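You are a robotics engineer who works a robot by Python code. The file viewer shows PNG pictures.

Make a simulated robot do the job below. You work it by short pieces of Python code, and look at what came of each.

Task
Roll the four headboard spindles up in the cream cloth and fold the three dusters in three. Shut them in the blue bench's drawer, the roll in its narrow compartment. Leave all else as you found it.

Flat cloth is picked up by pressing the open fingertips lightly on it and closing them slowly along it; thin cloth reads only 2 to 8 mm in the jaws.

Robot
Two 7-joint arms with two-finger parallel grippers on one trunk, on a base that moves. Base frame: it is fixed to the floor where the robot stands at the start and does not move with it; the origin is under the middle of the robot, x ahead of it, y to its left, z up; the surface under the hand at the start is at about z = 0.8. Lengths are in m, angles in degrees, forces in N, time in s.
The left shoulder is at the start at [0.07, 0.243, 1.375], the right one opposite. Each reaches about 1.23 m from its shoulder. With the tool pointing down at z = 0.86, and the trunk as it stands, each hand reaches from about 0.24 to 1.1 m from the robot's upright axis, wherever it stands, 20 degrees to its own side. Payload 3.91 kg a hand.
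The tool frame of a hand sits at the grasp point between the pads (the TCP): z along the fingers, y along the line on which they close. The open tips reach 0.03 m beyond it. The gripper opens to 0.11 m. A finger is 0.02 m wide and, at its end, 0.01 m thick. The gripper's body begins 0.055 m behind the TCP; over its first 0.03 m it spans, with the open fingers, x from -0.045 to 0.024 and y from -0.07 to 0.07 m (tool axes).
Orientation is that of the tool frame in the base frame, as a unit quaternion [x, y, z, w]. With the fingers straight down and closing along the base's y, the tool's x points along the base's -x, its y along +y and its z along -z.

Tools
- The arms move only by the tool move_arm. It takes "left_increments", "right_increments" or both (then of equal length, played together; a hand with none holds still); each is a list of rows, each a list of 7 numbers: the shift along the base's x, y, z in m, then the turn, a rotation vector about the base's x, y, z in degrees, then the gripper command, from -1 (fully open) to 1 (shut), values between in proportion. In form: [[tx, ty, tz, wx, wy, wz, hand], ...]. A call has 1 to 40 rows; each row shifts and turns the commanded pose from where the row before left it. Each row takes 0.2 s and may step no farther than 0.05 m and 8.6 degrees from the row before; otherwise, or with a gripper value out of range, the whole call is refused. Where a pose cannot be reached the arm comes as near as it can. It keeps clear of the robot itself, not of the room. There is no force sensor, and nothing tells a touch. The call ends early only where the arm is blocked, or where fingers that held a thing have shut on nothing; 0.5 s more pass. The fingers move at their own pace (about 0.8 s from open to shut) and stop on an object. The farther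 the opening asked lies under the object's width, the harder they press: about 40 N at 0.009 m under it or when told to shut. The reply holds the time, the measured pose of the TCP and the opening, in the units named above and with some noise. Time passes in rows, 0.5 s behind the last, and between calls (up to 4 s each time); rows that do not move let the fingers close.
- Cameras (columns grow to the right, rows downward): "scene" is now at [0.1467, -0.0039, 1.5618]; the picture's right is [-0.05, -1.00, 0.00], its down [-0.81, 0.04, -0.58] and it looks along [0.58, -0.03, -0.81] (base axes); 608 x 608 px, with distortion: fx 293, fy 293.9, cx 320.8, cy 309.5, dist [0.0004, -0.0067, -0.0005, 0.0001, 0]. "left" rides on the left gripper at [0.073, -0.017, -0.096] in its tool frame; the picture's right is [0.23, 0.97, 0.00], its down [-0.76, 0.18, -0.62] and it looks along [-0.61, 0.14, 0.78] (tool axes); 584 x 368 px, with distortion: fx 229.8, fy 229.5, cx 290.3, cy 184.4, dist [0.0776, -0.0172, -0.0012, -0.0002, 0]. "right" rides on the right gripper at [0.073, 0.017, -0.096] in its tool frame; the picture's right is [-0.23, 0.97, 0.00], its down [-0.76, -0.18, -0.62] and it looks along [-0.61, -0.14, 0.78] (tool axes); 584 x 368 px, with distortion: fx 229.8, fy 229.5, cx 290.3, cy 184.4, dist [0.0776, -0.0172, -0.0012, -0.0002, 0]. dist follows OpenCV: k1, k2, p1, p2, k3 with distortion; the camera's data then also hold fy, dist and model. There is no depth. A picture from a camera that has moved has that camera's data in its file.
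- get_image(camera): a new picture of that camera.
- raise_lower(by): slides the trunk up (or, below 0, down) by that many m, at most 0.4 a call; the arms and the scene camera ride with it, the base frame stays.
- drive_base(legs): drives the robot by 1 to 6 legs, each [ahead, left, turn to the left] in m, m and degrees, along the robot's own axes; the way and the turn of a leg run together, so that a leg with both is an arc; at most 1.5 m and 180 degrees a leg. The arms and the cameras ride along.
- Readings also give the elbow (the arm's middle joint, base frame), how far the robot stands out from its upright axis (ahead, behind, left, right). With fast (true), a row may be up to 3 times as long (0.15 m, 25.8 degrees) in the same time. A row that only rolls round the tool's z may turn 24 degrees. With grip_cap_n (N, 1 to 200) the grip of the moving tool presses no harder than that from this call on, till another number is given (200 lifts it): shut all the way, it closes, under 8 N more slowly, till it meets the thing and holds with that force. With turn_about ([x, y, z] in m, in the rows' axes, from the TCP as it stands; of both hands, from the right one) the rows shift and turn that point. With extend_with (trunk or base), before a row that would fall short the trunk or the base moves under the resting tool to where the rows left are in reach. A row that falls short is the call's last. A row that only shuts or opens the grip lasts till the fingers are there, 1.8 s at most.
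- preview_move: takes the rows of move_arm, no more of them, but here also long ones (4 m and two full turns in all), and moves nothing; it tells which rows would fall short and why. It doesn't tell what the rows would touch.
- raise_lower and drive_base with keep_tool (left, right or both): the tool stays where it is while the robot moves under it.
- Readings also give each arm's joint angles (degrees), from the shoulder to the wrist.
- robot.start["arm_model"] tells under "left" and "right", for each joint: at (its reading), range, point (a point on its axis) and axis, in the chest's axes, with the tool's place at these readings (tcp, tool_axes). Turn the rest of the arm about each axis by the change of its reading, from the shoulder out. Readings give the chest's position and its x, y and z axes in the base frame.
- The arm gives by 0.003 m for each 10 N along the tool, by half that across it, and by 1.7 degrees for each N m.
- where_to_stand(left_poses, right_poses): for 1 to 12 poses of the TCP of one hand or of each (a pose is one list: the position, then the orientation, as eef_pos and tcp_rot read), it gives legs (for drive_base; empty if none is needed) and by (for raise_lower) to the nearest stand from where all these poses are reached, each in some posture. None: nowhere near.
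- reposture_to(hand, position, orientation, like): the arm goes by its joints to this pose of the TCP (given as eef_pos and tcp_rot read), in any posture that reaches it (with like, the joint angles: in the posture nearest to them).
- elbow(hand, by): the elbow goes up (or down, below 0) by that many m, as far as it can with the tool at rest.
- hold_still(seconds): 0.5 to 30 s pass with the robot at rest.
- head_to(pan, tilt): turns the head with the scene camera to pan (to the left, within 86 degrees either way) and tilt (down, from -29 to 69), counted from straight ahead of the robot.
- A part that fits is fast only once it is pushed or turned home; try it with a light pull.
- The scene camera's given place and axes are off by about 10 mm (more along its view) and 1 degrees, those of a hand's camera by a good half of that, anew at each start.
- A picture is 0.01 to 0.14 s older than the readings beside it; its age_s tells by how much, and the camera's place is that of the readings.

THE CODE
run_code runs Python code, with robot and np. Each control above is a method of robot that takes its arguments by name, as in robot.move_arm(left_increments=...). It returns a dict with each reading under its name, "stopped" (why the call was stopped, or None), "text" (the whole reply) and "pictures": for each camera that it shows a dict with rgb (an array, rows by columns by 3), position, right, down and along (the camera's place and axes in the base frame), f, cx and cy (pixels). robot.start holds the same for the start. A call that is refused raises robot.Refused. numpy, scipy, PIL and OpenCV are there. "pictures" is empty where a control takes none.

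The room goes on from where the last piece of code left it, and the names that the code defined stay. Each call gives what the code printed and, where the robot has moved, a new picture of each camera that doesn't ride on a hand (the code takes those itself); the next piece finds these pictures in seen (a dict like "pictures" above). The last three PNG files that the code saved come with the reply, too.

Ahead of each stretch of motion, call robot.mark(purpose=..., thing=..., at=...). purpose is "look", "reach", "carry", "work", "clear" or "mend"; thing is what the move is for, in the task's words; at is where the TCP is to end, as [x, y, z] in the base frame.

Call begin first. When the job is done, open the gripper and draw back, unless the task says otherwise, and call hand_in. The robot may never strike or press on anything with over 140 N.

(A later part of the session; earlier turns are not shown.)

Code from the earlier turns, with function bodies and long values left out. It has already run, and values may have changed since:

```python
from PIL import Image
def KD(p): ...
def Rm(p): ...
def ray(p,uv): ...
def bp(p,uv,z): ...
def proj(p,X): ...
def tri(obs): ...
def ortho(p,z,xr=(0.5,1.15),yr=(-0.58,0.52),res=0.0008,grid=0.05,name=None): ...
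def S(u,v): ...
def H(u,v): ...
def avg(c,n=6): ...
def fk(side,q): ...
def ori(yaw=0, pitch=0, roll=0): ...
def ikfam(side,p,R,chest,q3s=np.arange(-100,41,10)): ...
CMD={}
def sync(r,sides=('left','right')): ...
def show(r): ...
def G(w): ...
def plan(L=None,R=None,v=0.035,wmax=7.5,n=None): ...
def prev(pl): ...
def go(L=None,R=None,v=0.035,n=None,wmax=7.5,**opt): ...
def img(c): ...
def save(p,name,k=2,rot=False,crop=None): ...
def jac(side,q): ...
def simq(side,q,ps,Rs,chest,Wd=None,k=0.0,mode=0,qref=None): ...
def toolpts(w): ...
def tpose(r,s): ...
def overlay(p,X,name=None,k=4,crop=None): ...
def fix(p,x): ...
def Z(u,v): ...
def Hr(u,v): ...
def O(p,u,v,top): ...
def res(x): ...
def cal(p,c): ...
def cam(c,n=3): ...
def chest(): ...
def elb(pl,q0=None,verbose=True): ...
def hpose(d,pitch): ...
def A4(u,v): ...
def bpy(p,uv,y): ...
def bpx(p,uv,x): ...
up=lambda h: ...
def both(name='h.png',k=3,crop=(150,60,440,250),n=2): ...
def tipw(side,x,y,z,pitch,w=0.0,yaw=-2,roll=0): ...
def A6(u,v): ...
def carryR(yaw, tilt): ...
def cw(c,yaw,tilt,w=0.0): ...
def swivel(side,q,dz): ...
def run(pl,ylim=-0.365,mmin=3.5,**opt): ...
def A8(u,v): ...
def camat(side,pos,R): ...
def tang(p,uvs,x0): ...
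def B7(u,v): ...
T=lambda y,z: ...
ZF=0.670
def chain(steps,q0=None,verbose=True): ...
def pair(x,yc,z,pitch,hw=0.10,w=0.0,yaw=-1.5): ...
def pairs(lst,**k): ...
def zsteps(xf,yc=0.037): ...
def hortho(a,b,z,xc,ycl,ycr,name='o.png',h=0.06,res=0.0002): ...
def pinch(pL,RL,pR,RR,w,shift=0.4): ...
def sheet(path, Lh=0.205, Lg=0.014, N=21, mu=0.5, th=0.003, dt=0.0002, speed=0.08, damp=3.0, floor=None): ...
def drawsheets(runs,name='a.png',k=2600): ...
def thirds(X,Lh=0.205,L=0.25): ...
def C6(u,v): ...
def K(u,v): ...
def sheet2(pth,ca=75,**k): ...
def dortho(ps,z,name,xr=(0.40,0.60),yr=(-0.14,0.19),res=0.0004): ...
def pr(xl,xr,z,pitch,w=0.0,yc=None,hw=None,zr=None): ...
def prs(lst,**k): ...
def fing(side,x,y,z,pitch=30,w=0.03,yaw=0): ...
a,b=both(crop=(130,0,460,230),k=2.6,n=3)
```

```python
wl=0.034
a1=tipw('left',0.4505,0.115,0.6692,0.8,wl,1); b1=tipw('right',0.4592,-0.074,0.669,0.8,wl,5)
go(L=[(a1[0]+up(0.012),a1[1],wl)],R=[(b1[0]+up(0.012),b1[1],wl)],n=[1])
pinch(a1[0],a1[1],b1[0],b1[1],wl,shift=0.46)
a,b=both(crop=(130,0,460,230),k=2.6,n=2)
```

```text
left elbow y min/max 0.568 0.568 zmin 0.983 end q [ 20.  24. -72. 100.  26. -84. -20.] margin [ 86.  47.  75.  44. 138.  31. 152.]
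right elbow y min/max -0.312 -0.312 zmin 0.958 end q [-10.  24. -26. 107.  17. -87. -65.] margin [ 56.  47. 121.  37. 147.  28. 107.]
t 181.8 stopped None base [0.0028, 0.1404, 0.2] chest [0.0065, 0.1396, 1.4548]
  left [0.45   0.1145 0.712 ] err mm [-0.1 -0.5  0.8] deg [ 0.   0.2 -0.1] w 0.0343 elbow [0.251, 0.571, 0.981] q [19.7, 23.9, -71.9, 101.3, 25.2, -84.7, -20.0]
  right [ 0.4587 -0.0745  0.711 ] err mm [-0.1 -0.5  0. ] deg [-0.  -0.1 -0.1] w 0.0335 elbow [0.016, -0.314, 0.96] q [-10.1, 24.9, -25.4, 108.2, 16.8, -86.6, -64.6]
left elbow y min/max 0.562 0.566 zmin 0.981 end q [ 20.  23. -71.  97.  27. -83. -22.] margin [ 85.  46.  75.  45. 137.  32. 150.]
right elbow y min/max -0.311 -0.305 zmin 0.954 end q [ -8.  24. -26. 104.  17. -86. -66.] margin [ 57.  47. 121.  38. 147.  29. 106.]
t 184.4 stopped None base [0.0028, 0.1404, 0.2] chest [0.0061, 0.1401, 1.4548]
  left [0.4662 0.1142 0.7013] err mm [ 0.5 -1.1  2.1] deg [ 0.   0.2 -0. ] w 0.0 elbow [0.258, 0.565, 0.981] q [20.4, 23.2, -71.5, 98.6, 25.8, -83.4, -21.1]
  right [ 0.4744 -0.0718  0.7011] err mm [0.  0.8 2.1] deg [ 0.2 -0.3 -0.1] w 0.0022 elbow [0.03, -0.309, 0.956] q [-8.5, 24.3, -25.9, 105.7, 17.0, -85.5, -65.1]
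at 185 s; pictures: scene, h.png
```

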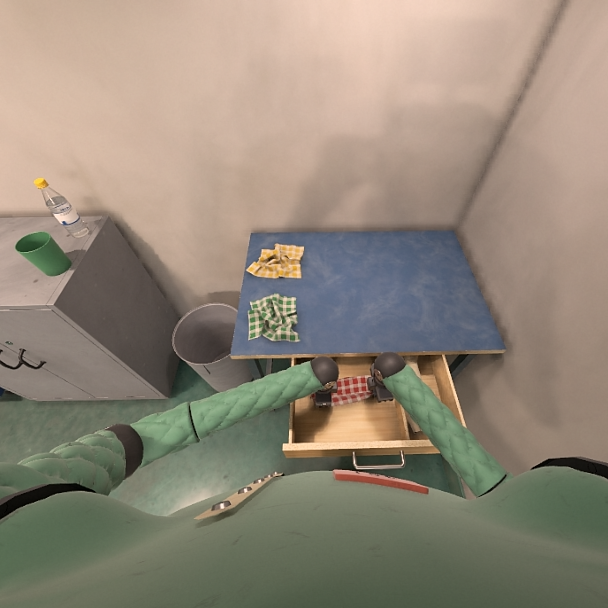

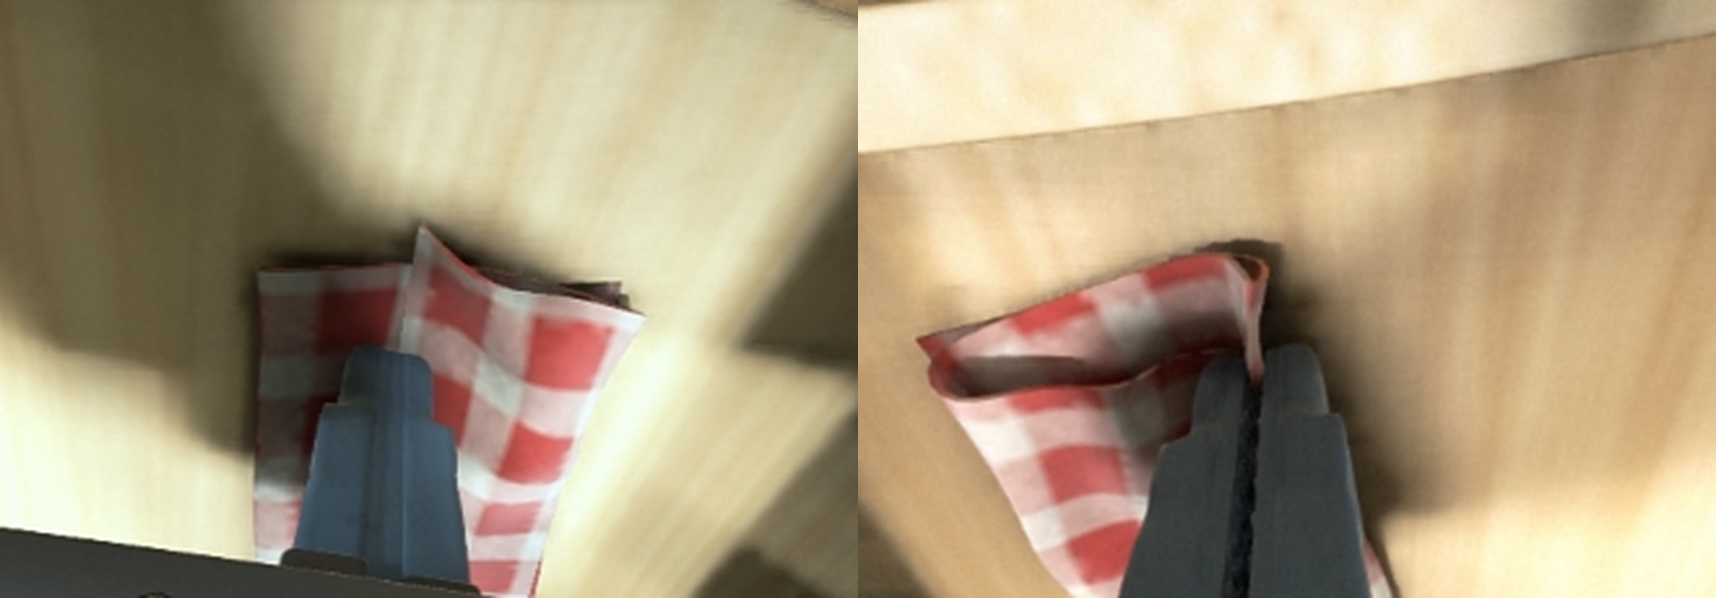

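```python
go(L=[tipw('left',0.466,0.115,0.679,1.5,0.0,1),tipw('left',0.4555,0.115,0.679,1.5,0.030,1)],n=[1,2])
a=cam('left',3); ortho(a,ZF+0.002,xr=(0.41,0.56),yr=(0.05,0.17),res=0.0002,grid=0.01,name='o.png')
s7=cam('scene',4); print(bp(s7,[(300,446),(360,444)],0.766).round(3)); ortho(s7,0.766,xr=(0.25,0.6),yr=(-0.35,0.28),res=0.0006,name='b.png');
```

```text
left elbow y min/max 0.564 0.567 zmin 0.983 end q [ 20.  24. -72. 100.  25. -84. -21.] margin [ 86.  46.  75.  44. 138.  31. 151.]
t 188.7 stopped None base [0.0027, 0.1404, 0.2] chest [0.0063, 0.1402, 1.4548]
  left [0.4553 0.1149 0.7095] err mm [ 0.6 -0.1  0.5] deg [ 0.1  0.3 -0. ] w 0.03 elbow [0.253, 0.57, 0.98] q [19.8, 23.8, -71.8, 100.6, 24.9, -84.3, -20.1]
  right [ 0.4745 -0.0718  0.7011] err mm [0.1 0.8 2.1] deg [ 0.2 -0.3 -0.1] w 0.0022 elbow [0.03, -0.309, 0.956] q [-8.5, 24.3, -25.9, 105.7, 17.0, -85.5, -65.1]
[[0.305 0.183 0.766]
 [0.303 0.015 0.766]]
at 191 s; pictures: scene, o.png, b.png
```

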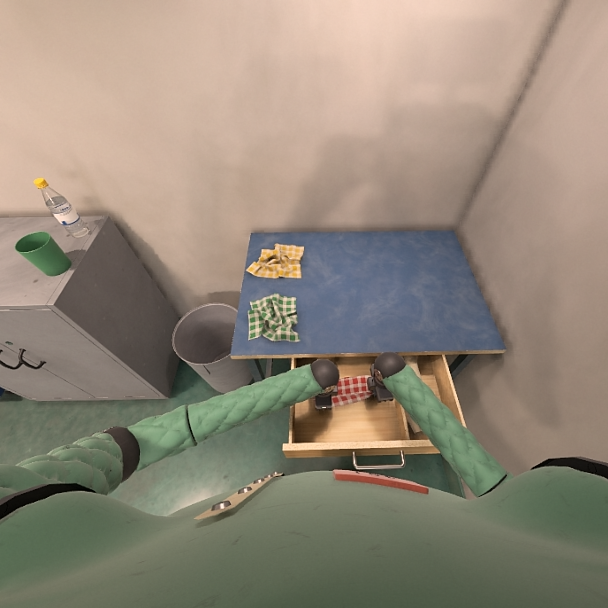

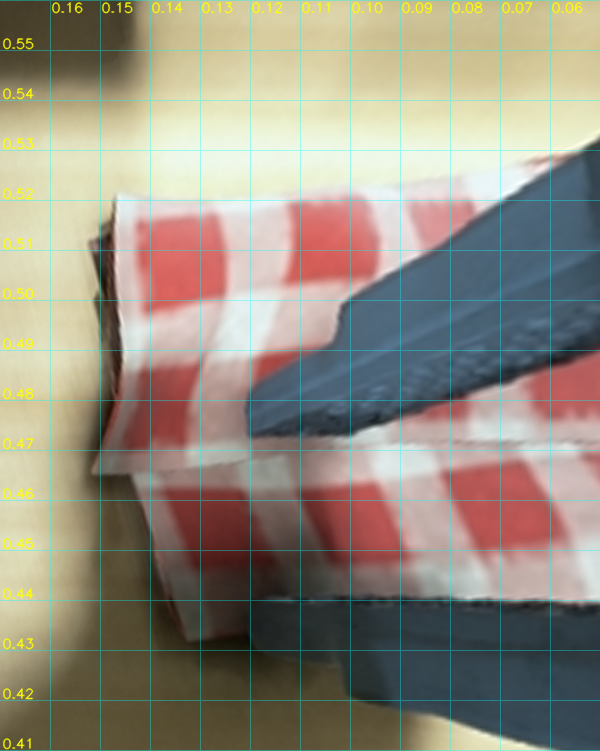

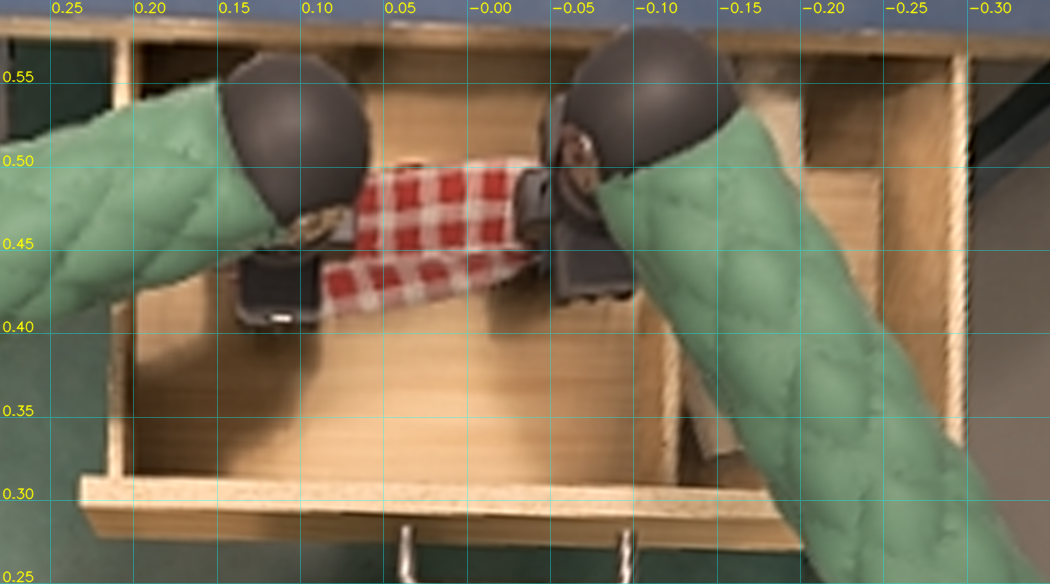

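```python
go(L=[tipw('left',0.4522,0.114,0.6687,1.9,0.030,1),(None,None,0.030),tipw('left',0.459,0.114,0.6687,2.7,0.016,1),tipw('left',0.4645,0.114,0.6687,3.0,0.004,1),(None,None,0.0)],n=[2,1,3,3,1])
a,b=both(crop=(130,0,460,230),k=2.6,n=2)
```

```text
left elbow y min/max 0.563 0.566 zmin 0.980 end q [ 20.  23. -72.  98.  24. -82. -21.] margin [ 85.  46.  75.  45. 139.  32. 151.]
t 197.4 stopped None base [0.0028, 0.1404, 0.2] chest [0.006, 0.1401, 1.4548]
  left [0.463  0.1135 0.7012] err mm [ 0.1 -0.5  2.5] deg [ 0.2 -0.1 -0.1] w 0.0 elbow [0.254, 0.567, 0.98] q [19.9, 23.4, -72.1, 99.4, 23.1, -82.8, -20.2]
  right [ 0.4746 -0.0718  0.7011] err mm [0.2 0.8 2.1] deg [ 0.2 -0.5 -0.1] w 0.0022 elbow [0.03, -0.309, 0.956] q [-8.5, 24.3, -25.9, 105.7, 17.0, -85.5, -65.1]
at 197 s; pictures: scene, h.png
```

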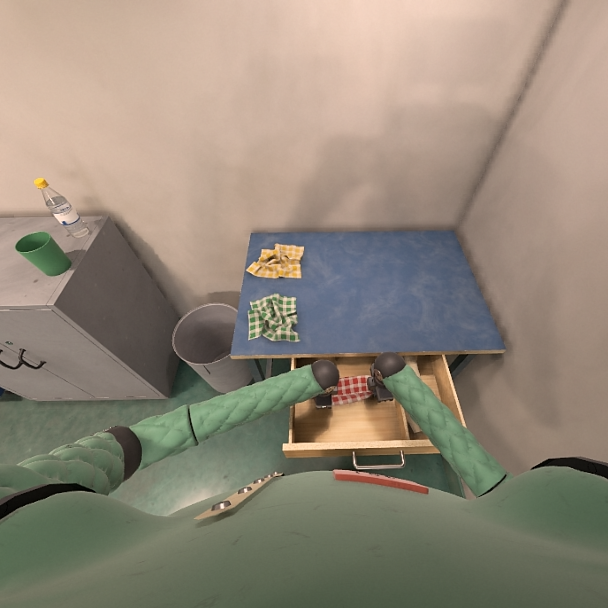

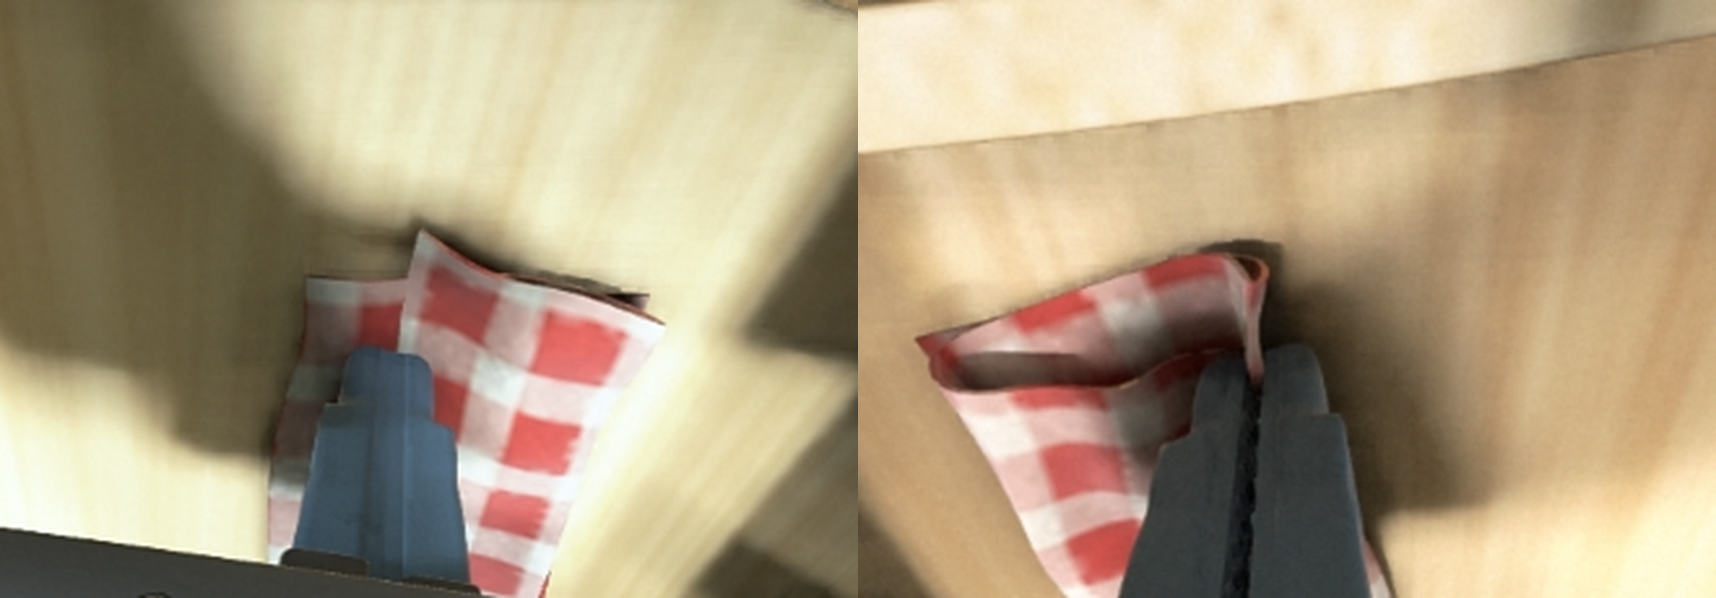

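```python
go(L=[tipw('left',0.4645,0.114,0.678,2.5,0.0,1),tipw('left',0.457,0.114,0.681,2.5,0.026,1),(None,None,0.026)],
   R=[tipw('right',0.4744,-0.0725,0.6745,1,0.0,5),tipw('right',0.460,-0.073,0.676,1,0.03,5),tipw('right',0.460,-0.07,0.686,2,0.03,5)],n=[1,3,1])
a,b=both(crop=(130,0,460,230),k=2.6,n=3)
def two(a,b,z=ZF+0.003,xr=(0.41,0.56),yl=0.11,yr=-0.06,name='o.png'):
    Image.fromarray(np.hstack([ortho(a,z,xr=xr,yr=(yl-0.07,yl+0.06),res=0.0002,grid=0.01),ortho(b,z,xr=xr,yr=(yr-0.06,yr+0.07),res=0.0002,grid=0.01)])).save(name)
two(a,b); s7=cam('scene',6); dortho([s7],ZF+0.004,'b.png')
```

```text
left elbow y min/max 0.565 0.567 zmin 0.982 end q [ 20.  24. -72. 100.  24. -84. -20.] margin [ 86.  46.  75.  44. 139.  31. 151.]
right elbow y min/max -0.313 -0.308 zmin 0.955 end q [-10.  25. -26. 108.  16. -86. -64.] margin [ 56.  47. 121.  36. 147.  29. 107.]
t 198.8 stopped None base [0.0028, 0.1404, 0.2] chest [0.0067, 0.1401, 1.4548]
  left [0.4561 0.1136 0.7115] err mm [ 0.4 -0.4  0.5] deg [-0.1  0.1 -0.1] w 0.0259 elbow [0.252, 0.57, 0.98] q [19.8, 23.8, -71.9, 101.1, 23.8, -84.1, -19.9]
  right [ 0.4595 -0.0697  0.717 ] err mm [0.5 0.3 1. ] deg [-0.1 -0.1  0. ] w 0.0305 elbow [0.015, -0.314, 0.96] q [-10.3, 24.8, -25.6, 109.1, 15.9, -86.3, -64.3]
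at 199 s; pictures: scene, h.png, o.png, b.png
```

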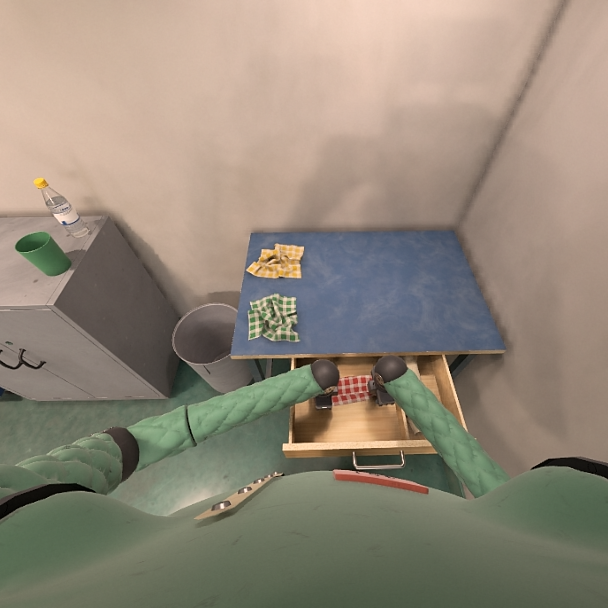

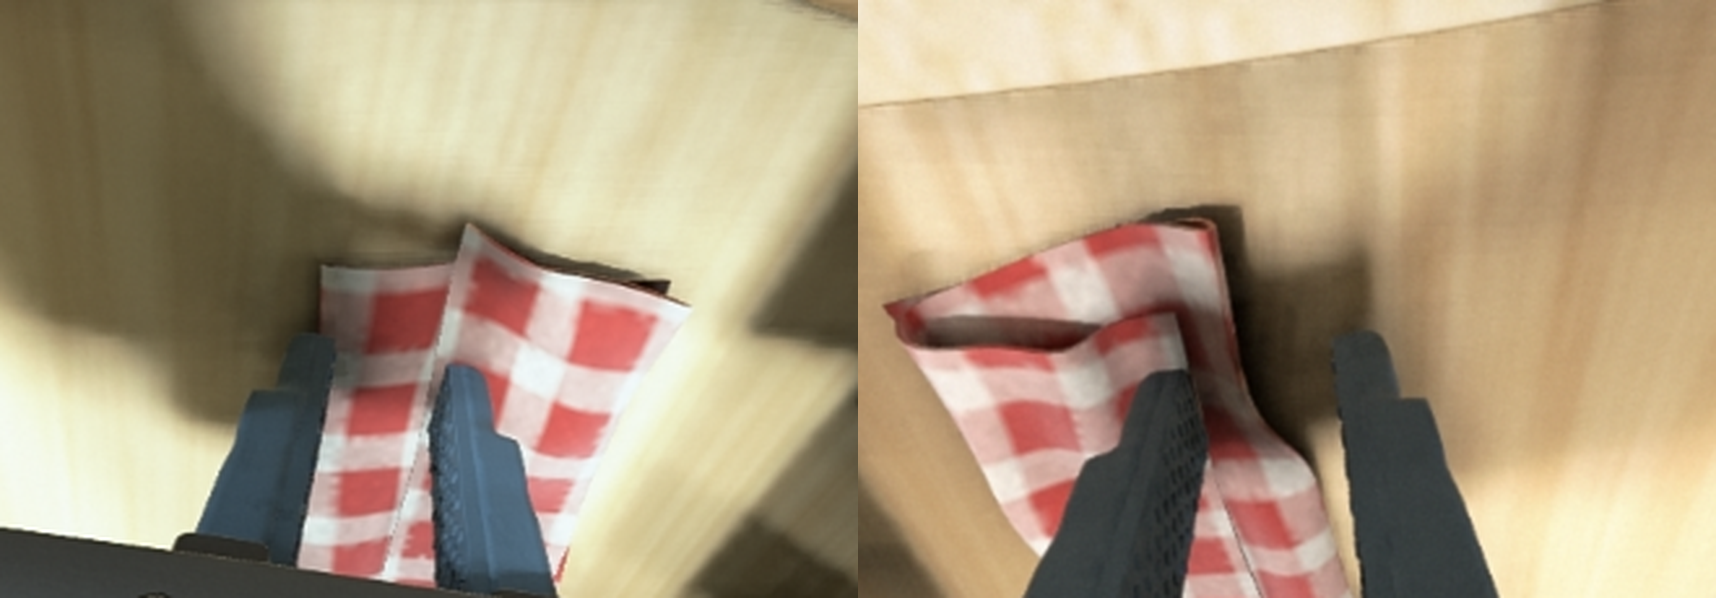

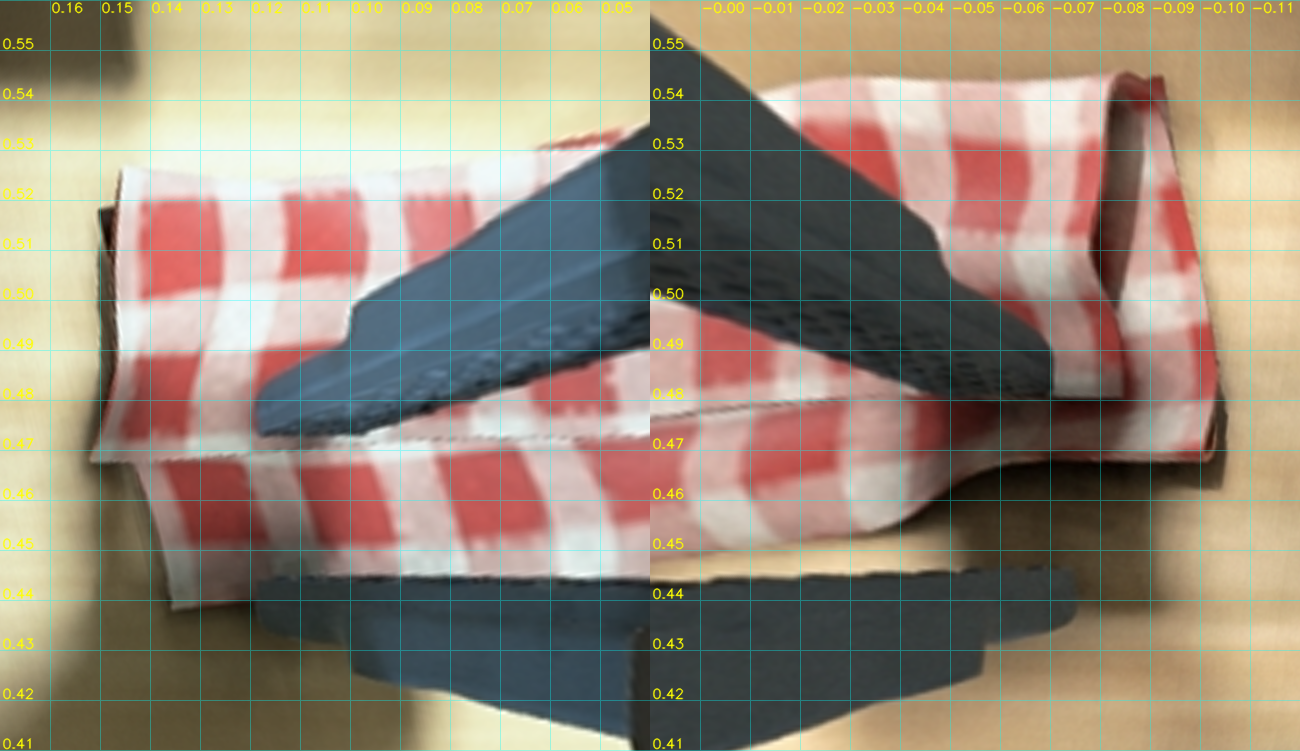

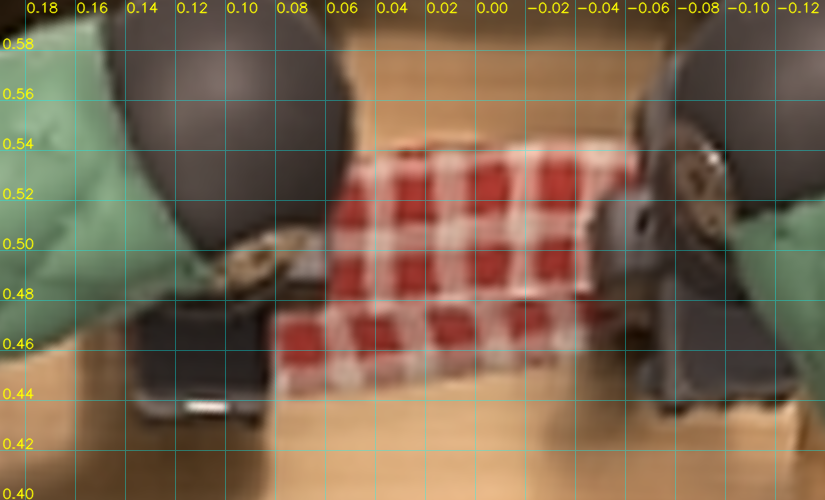

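```python
def stroke(side,xfar,y,w0,w1,z,yaw,step=0.0016):
    out=[]
    for w in(w0,w0,(w0+w1)/2,w1):
        pt=np.degrees(np.arctan2(step,w+0.008))
        out.append(tipw(side,xfar-w/2,y,z,pt,w,yaw))
    return out
robot.mark(purpose='work',thing='red duster, even the thirds',at=[0.484,-0.05,0.70])
L=stroke('left',0.478,0.112,0.030,0.012,0.6696,2); R=stroke('right',0.491,-0.05,0.025,0.013,0.6696,5)
L=[(L[0][0]+up(0.012),)+L[0][1:]]+L; R=[(R[0][0]+up(0.016),)+R[0][1:]]+R
go(L,R,n=[1,2,1,3,3])
a,b=both(crop=(130,0,460,230),k=2.6,n=3); two(a,b)
```

```text
left elbow y min/max 0.561 0.564 zmin 0.980 end q [ 20.  23. -72.  98.  22. -82. -20.] margin [ 86.  46.  75.  45. 139.  31. 152.]
right elbow y min/max -0.295 -0.292 zmin 0.949 end q [ -8.  22. -27. 104.  14. -83. -65.] margin [ 58.  45. 120.  38. 149.  28. 107.]
t 201.2 stopped None base [0.0027, 0.1404, 0.2] chest [0.0063, 0.1402, 1.4548]
  left [0.4701 0.1115 0.7015] err mm [ 0.5 -0.5  2. ] deg [-0.1  0.  -0.1] w 0.0122 elbow [0.254, 0.564, 0.979] q [19.9, 23.2, -71.8, 99.2, 21.8, -82.2, -19.2]
  right [ 0.4824 -0.0493  0.7011] err mm [0.2 0.7 1.6] deg [0.3 0.2 0. ] w 0.0127 elbow [0.033, -0.296, 0.951] q [-8.0, 22.9, -27.3, 105.6, 14.1, -83.5, -63.9]
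at 201 s; pictures: scene, h.png, o.png
```

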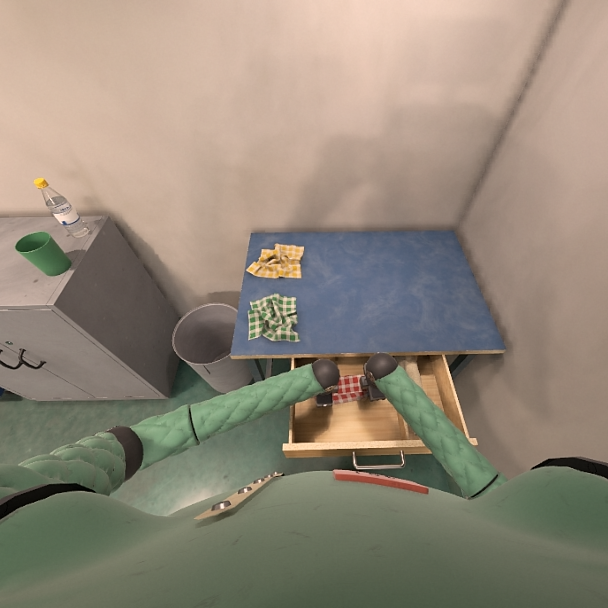

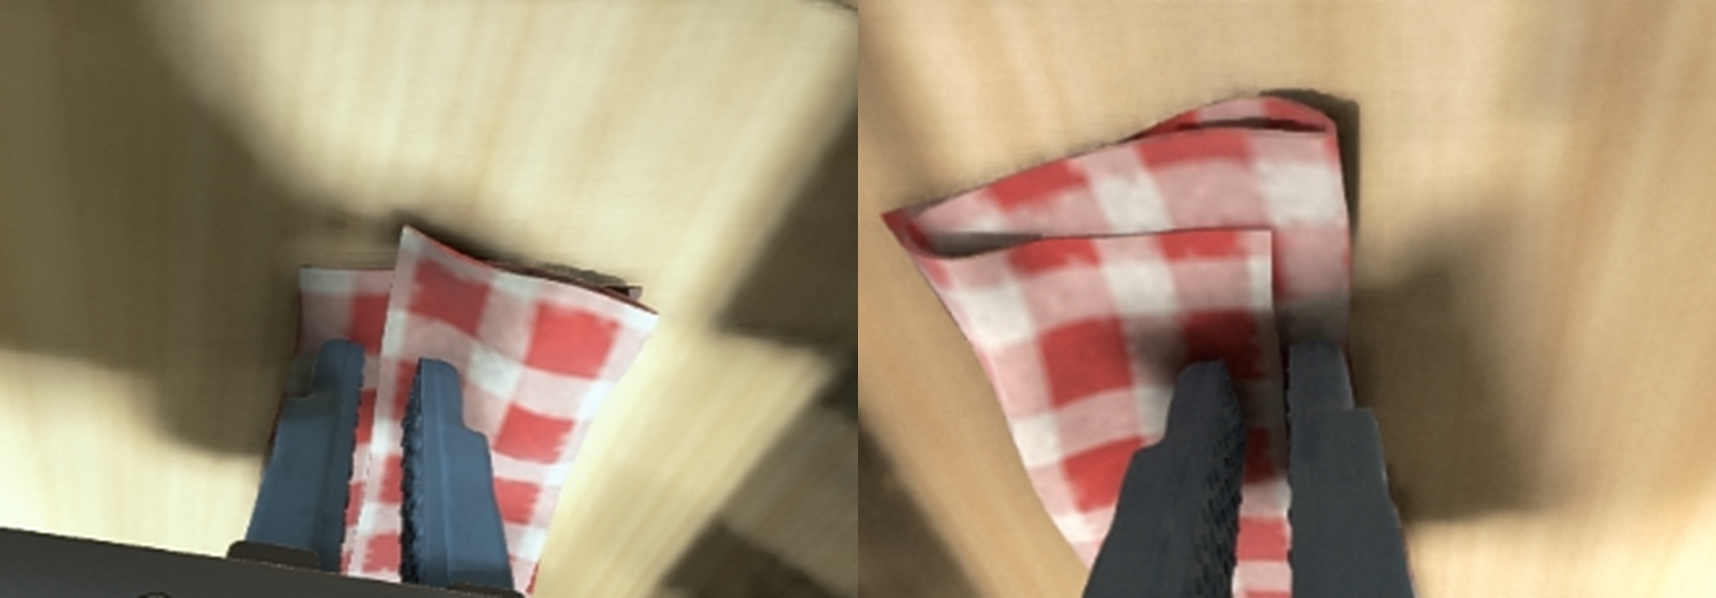

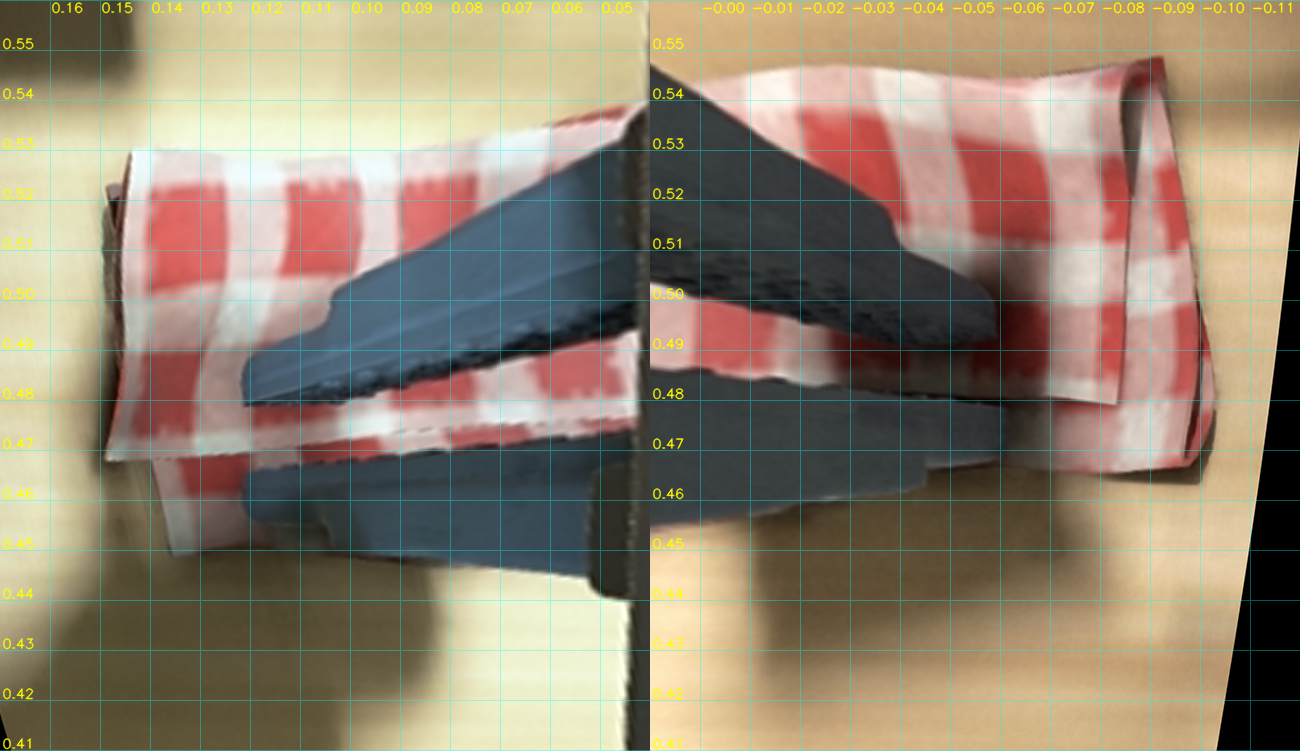

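```python
robot.mark(purpose='carry',thing='red duster, to the back of the drawer',at=fing('right',0.562,-0.04,0.672,40,0.0)[0].tolist())
F=lambda s,x,y,z,pt=40: fing(s,x,y,z,pt,0.012)
pL0,RL0,_=CMD['left']; pR0,RR0,_=CMD['right']
go(L=[(pL0+up(0.012),RL0,0.012),F('left',0.478,0.10,0.685),F('left',0.478,0.10,0.6716)],R=[(pR0+up(0.012),RR0,0.012),F('right',0.490,-0.04,0.685),F('right',0.490,-0.04,0.6716)],v=[0.012,0.02,0.007])
a,b=both(crop=(130,0,460,230),k=2.6,n=2)
```

```text
left elbow y min/max 0.564 0.572 zmin 0.971 end q [ 16.  24. -80. 100. -19. -73.  -4.] margin [ 82.  46.  67.  42. 141.  32. 153.]
right elbow y min/max -0.300 -0.271 zmin 0.951 end q [-19.  20. -25. 107. -16. -48. -50.] margin [ 46.  43. 120.  35. 148.  30. 108.]
t 203.3 stopped None base [0.0027, 0.1404, 0.2] chest [0.005, 0.1404, 1.455]
  left [0.47   0.1002 0.7049] err mm [0.6 0.2 1.3] deg [-0.1  0.2 -0.2] w 0.0119 elbow [0.221, 0.572, 0.97] q [16.7, 24.1, -80.3, 100.8, -20.0, -73.9, -3.9]
  right [ 0.4816 -0.0394  0.7051] err mm [0.2 0.6 1.5] deg [0.  0.1 0.2] w 0.0119 elbow [-0.073, -0.272, 0.962] q [-20.0, 20.0, -24.7, 108.3, -16.1, -48.0, -49.9]
at 203 s; pictures: scene, h.png
```

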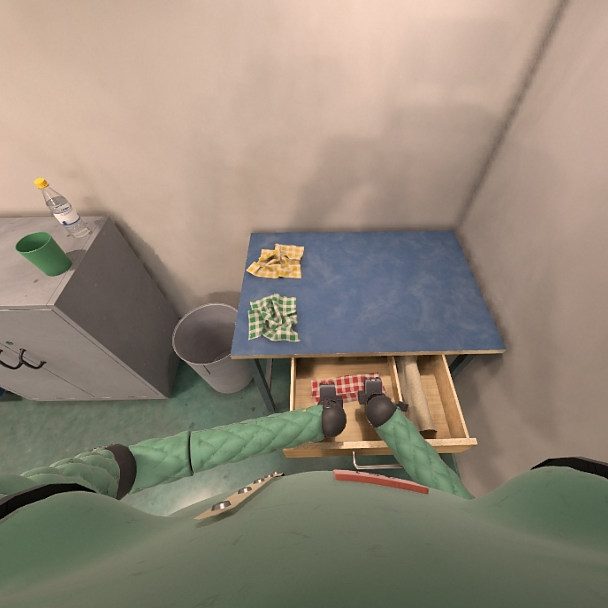

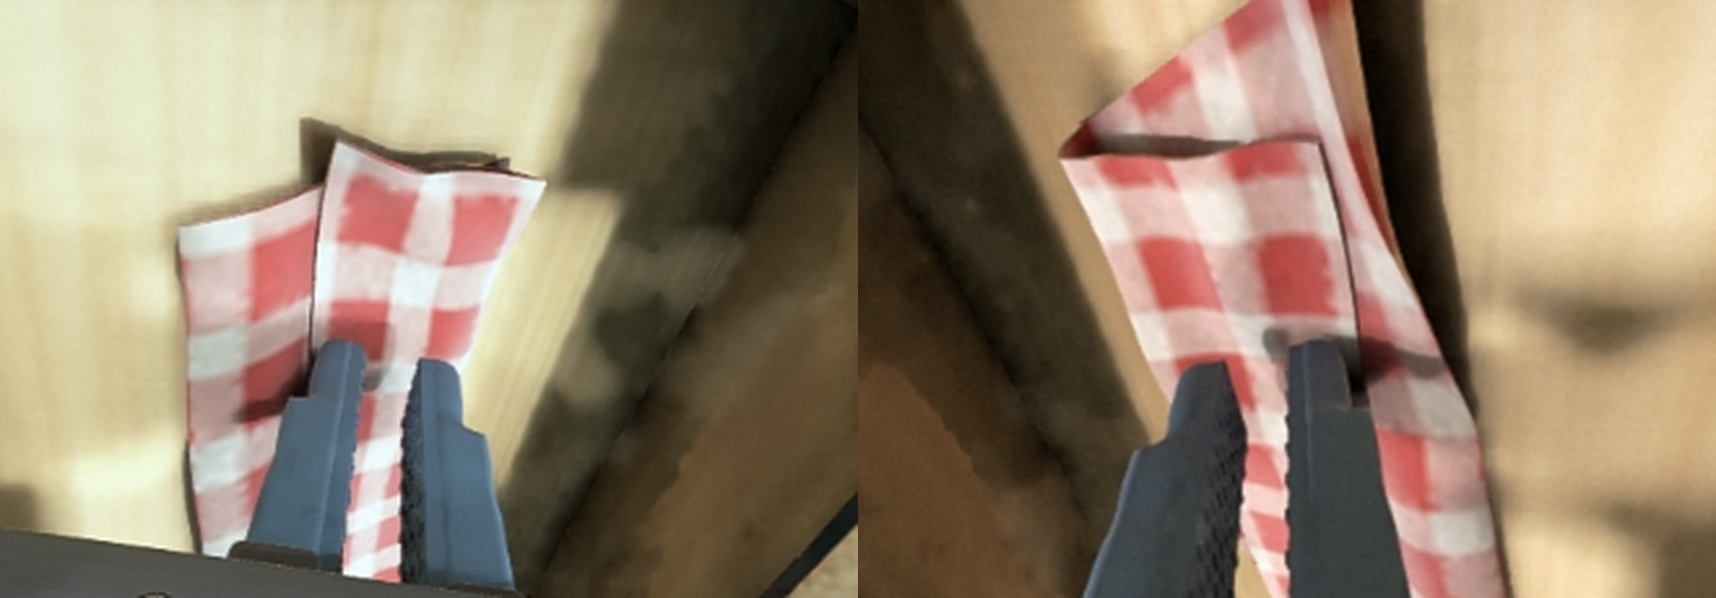

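```python
go(L=[F('left',0.488,0.10,0.6718),F('left',0.558,0.098,0.6718)],R=[F('right',0.499,-0.04,0.6718),F('right',0.560,-0.042,0.6718)],v=[0.005,0.012])
robot.mark(purpose='clear',thing='red duster',at=[0.48,-0.04,0.78])
go(L=[F('left',0.553,0.098,0.685),tipw('left',0.515,0.105,0.745,28,0.03)],R=[F('right',0.555,-0.042,0.685),tipw('right',0.515,-0.05,0.745,28,0.03)],v=[0.012,0.03])
a,b=both(crop=(100,0,490,260),k=2.2,n=3); s7=cam('scene',6); dortho([a,b,s7],ZF+0.004,'o.png',xr=(0.48,0.66))
```

```text
left elbow y min/max 0.551 0.568 zmin 0.972 end q [ 21.  22. -78.  94. -14. -70.  -7.] margin [ 83.  45.  67.  44. 145.  42. 165.]
right elbow y min/max -0.271 -0.265 zmin 0.944 end q [-12.  19. -25. 102. -12. -49. -52.] margin [ 47.  42. 122.  37. 148.  66. 120.]
t 205.6 stopped None base [0.0027, 0.1404, 0.2] chest [0.0066, 0.1403, 1.455]
  left [0.5501 0.098  0.7048] err mm [0.7 0.  1. ] deg [-0.1  0.2 -0.2] w 0.0119 elbow [0.263, 0.556, 0.979] q [21.2, 22.3, -77.9, 95.5, -14.7, -70.3, -6.6]
  right [ 0.5519 -0.0416  0.7052] err mm [0.5 0.4 1.4] deg [0.  0.2 0.1] w 0.0119 elbow [-0.01, -0.269, 0.947] q [-12.7, 19.7, -25.4, 103.7, -11.9, -49.5, -51.7]
left elbow y min/max 0.553 0.580 zmin 0.981 end q [ 22.  25. -76. 107.   0. -81. -14.] margin [ 87.  45.  69.  37. 150.  34. 158.]
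right elbow y min/max -0.298 -0.269 zmin 0.945 end q [-14.  23. -25. 115.  -1. -68. -55.] margin [ 52.  43. 121.  29. 152.  47. 117.]
t 207.2 stopped None base [0.0027, 0.1404, 0.2] chest [0.0063, 0.1402, 1.4549]
  left [0.5013 0.1049 0.7716] err mm [ 0.4 -0.1  0.1] deg [-0.2 -0.1 -0.1] w 0.03 elbow [0.262, 0.583, 0.99] q [21.5, 25.3, -76.1, 107.6, -0.6, -81.1, -14.4]
  right [ 0.5013 -0.0498  0.7719] err mm [0.4 0.2 0.4] deg [0.2 0.  0. ] w 0.03 elbow [-0.027, -0.296, 0.959] q [-15.0, 22.7, -24.0, 115.8, -1.3, -68.0, -54.8]
at 207 s; pictures: scene, h.png, o.png
```

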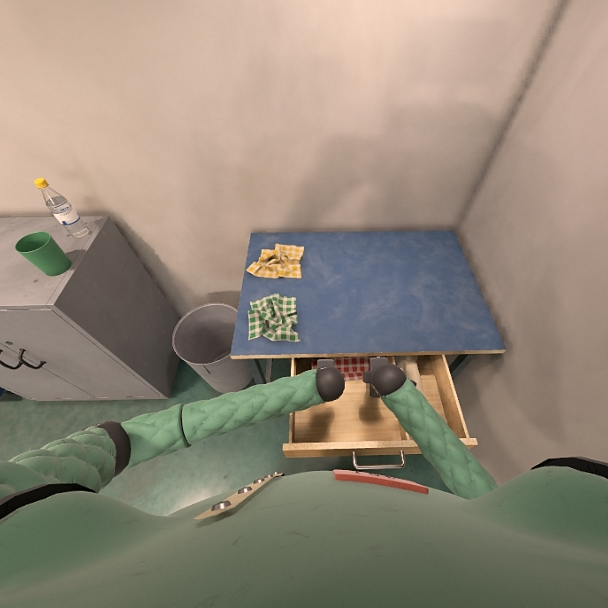

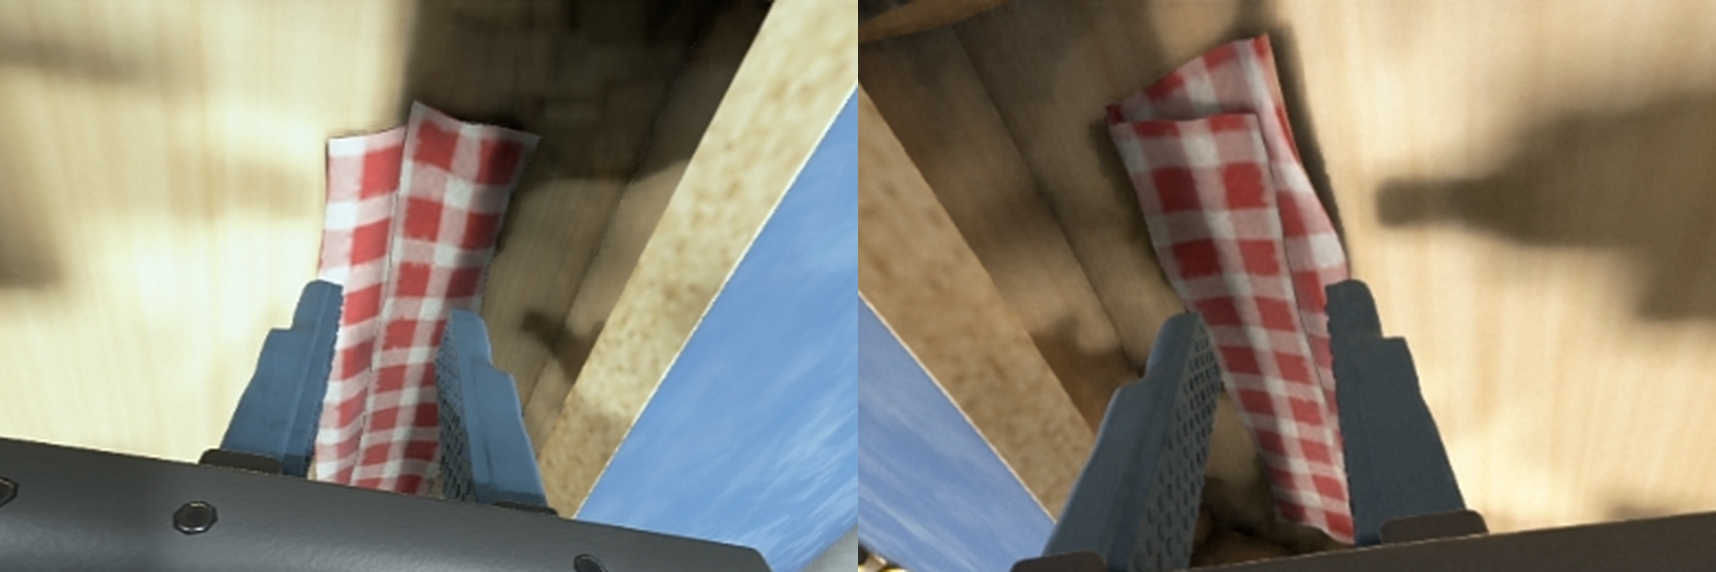

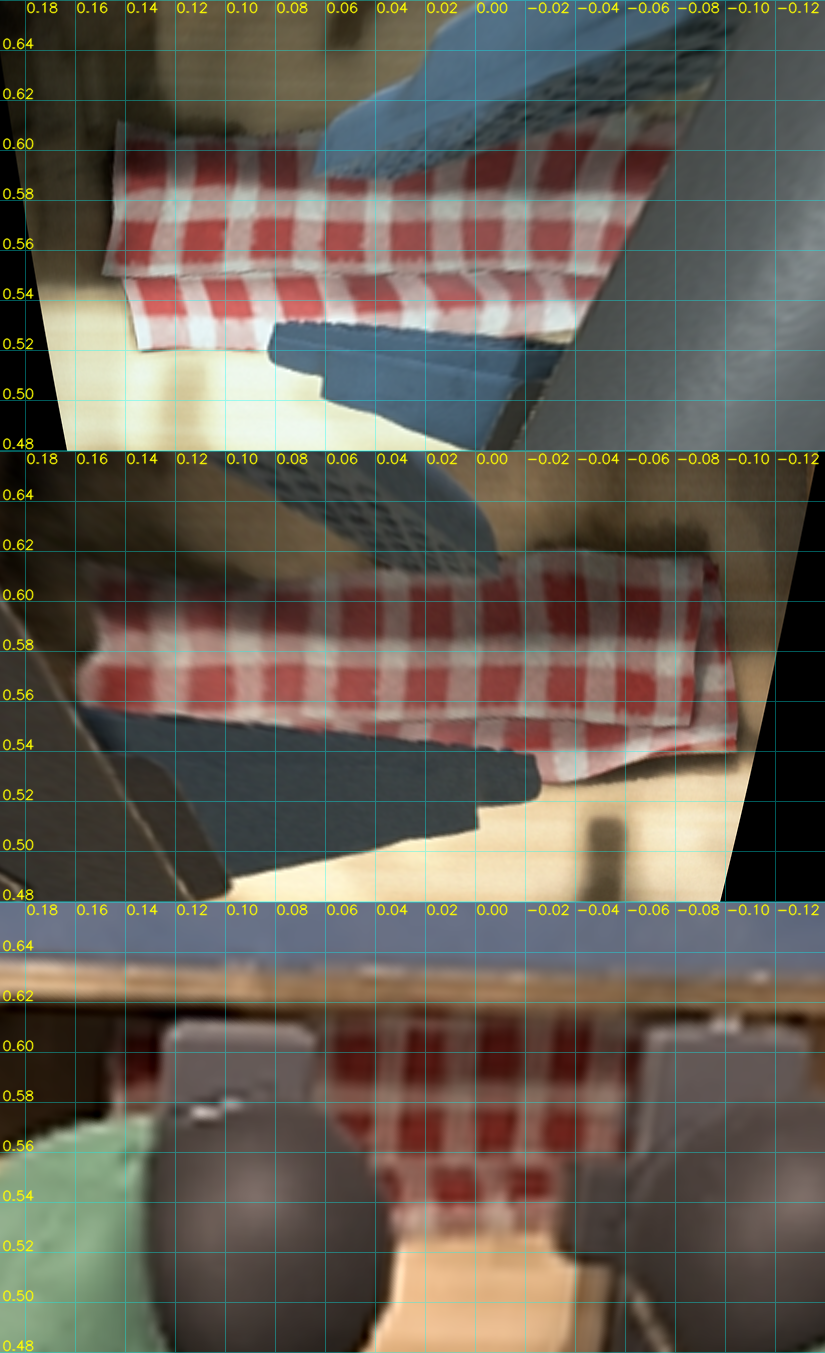

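```python
print(CMD)
p=cam('scene',4)
save(p['rgb'],'s0.png') if False else None
from PIL import Image
Image.fromarray(np.asarray(p['rgb']).astype(np.uint8)).resize((1216,1216),Image.LANCZOS).save('s0.png')
```

```text
{'left': [array([0.50091585, 0.105     , 0.77148843]), Rotation.from_matrix(array([[ 3.08144266e-02,  8.82409725e-01,  4.69471563e-01],
                            [ 9.99390827e-01, -3.48994967e-02,  5.55111512e-17],
                            [ 1.63843213e-02,  4.69185573e-01, -8.82947593e-01]])), np.float64(0.03)], 'right': [array([ 0.50091585, -0.05      ,  0.77148843]), Rotation.from_matrix(array([[-3.08144266e-02, -8.82409725e-01,  4.69471563e-01],
                            [-9.99390827e-01,  3.48994967e-02, -5.55111512e-17],
                            [-1.63843213e-02, -4.69185573e-01, -8.82947593e-01]])), np.float64(0.03)]}
at 207 s; pictures: s0.png
```

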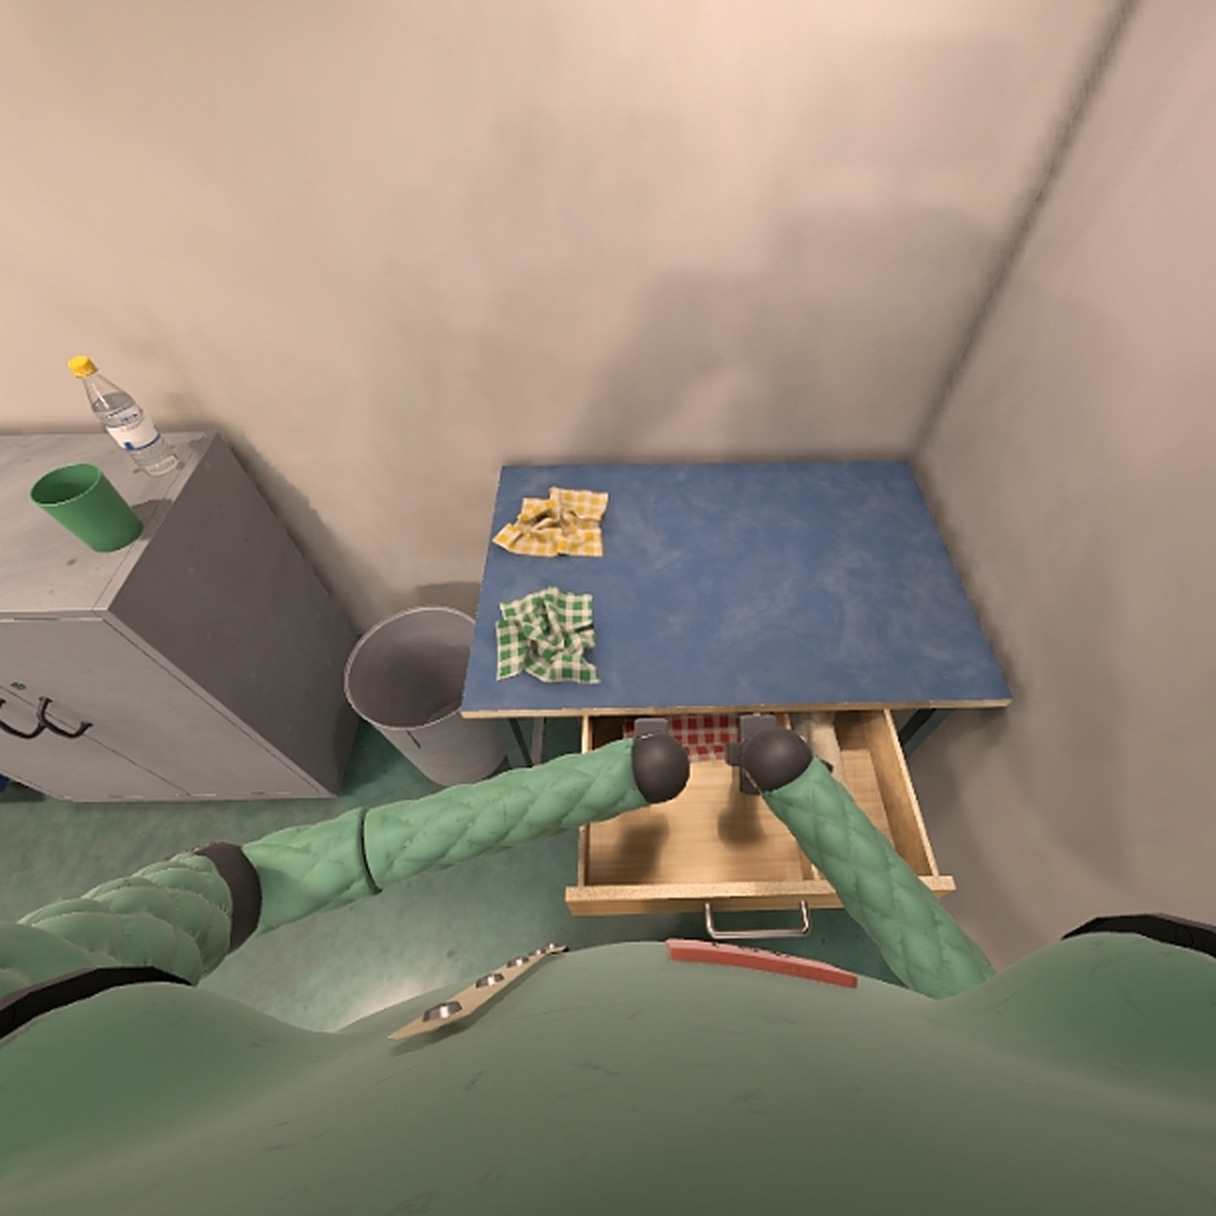

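```python
p=cam('scene',8)
o=ortho(p,0.805,xr=(0.55,1.15),yr=(0.05,0.47),res=0.0005,grid=0.05,name='o.png')
```

```text
at 207 s; pictures: o.png
```

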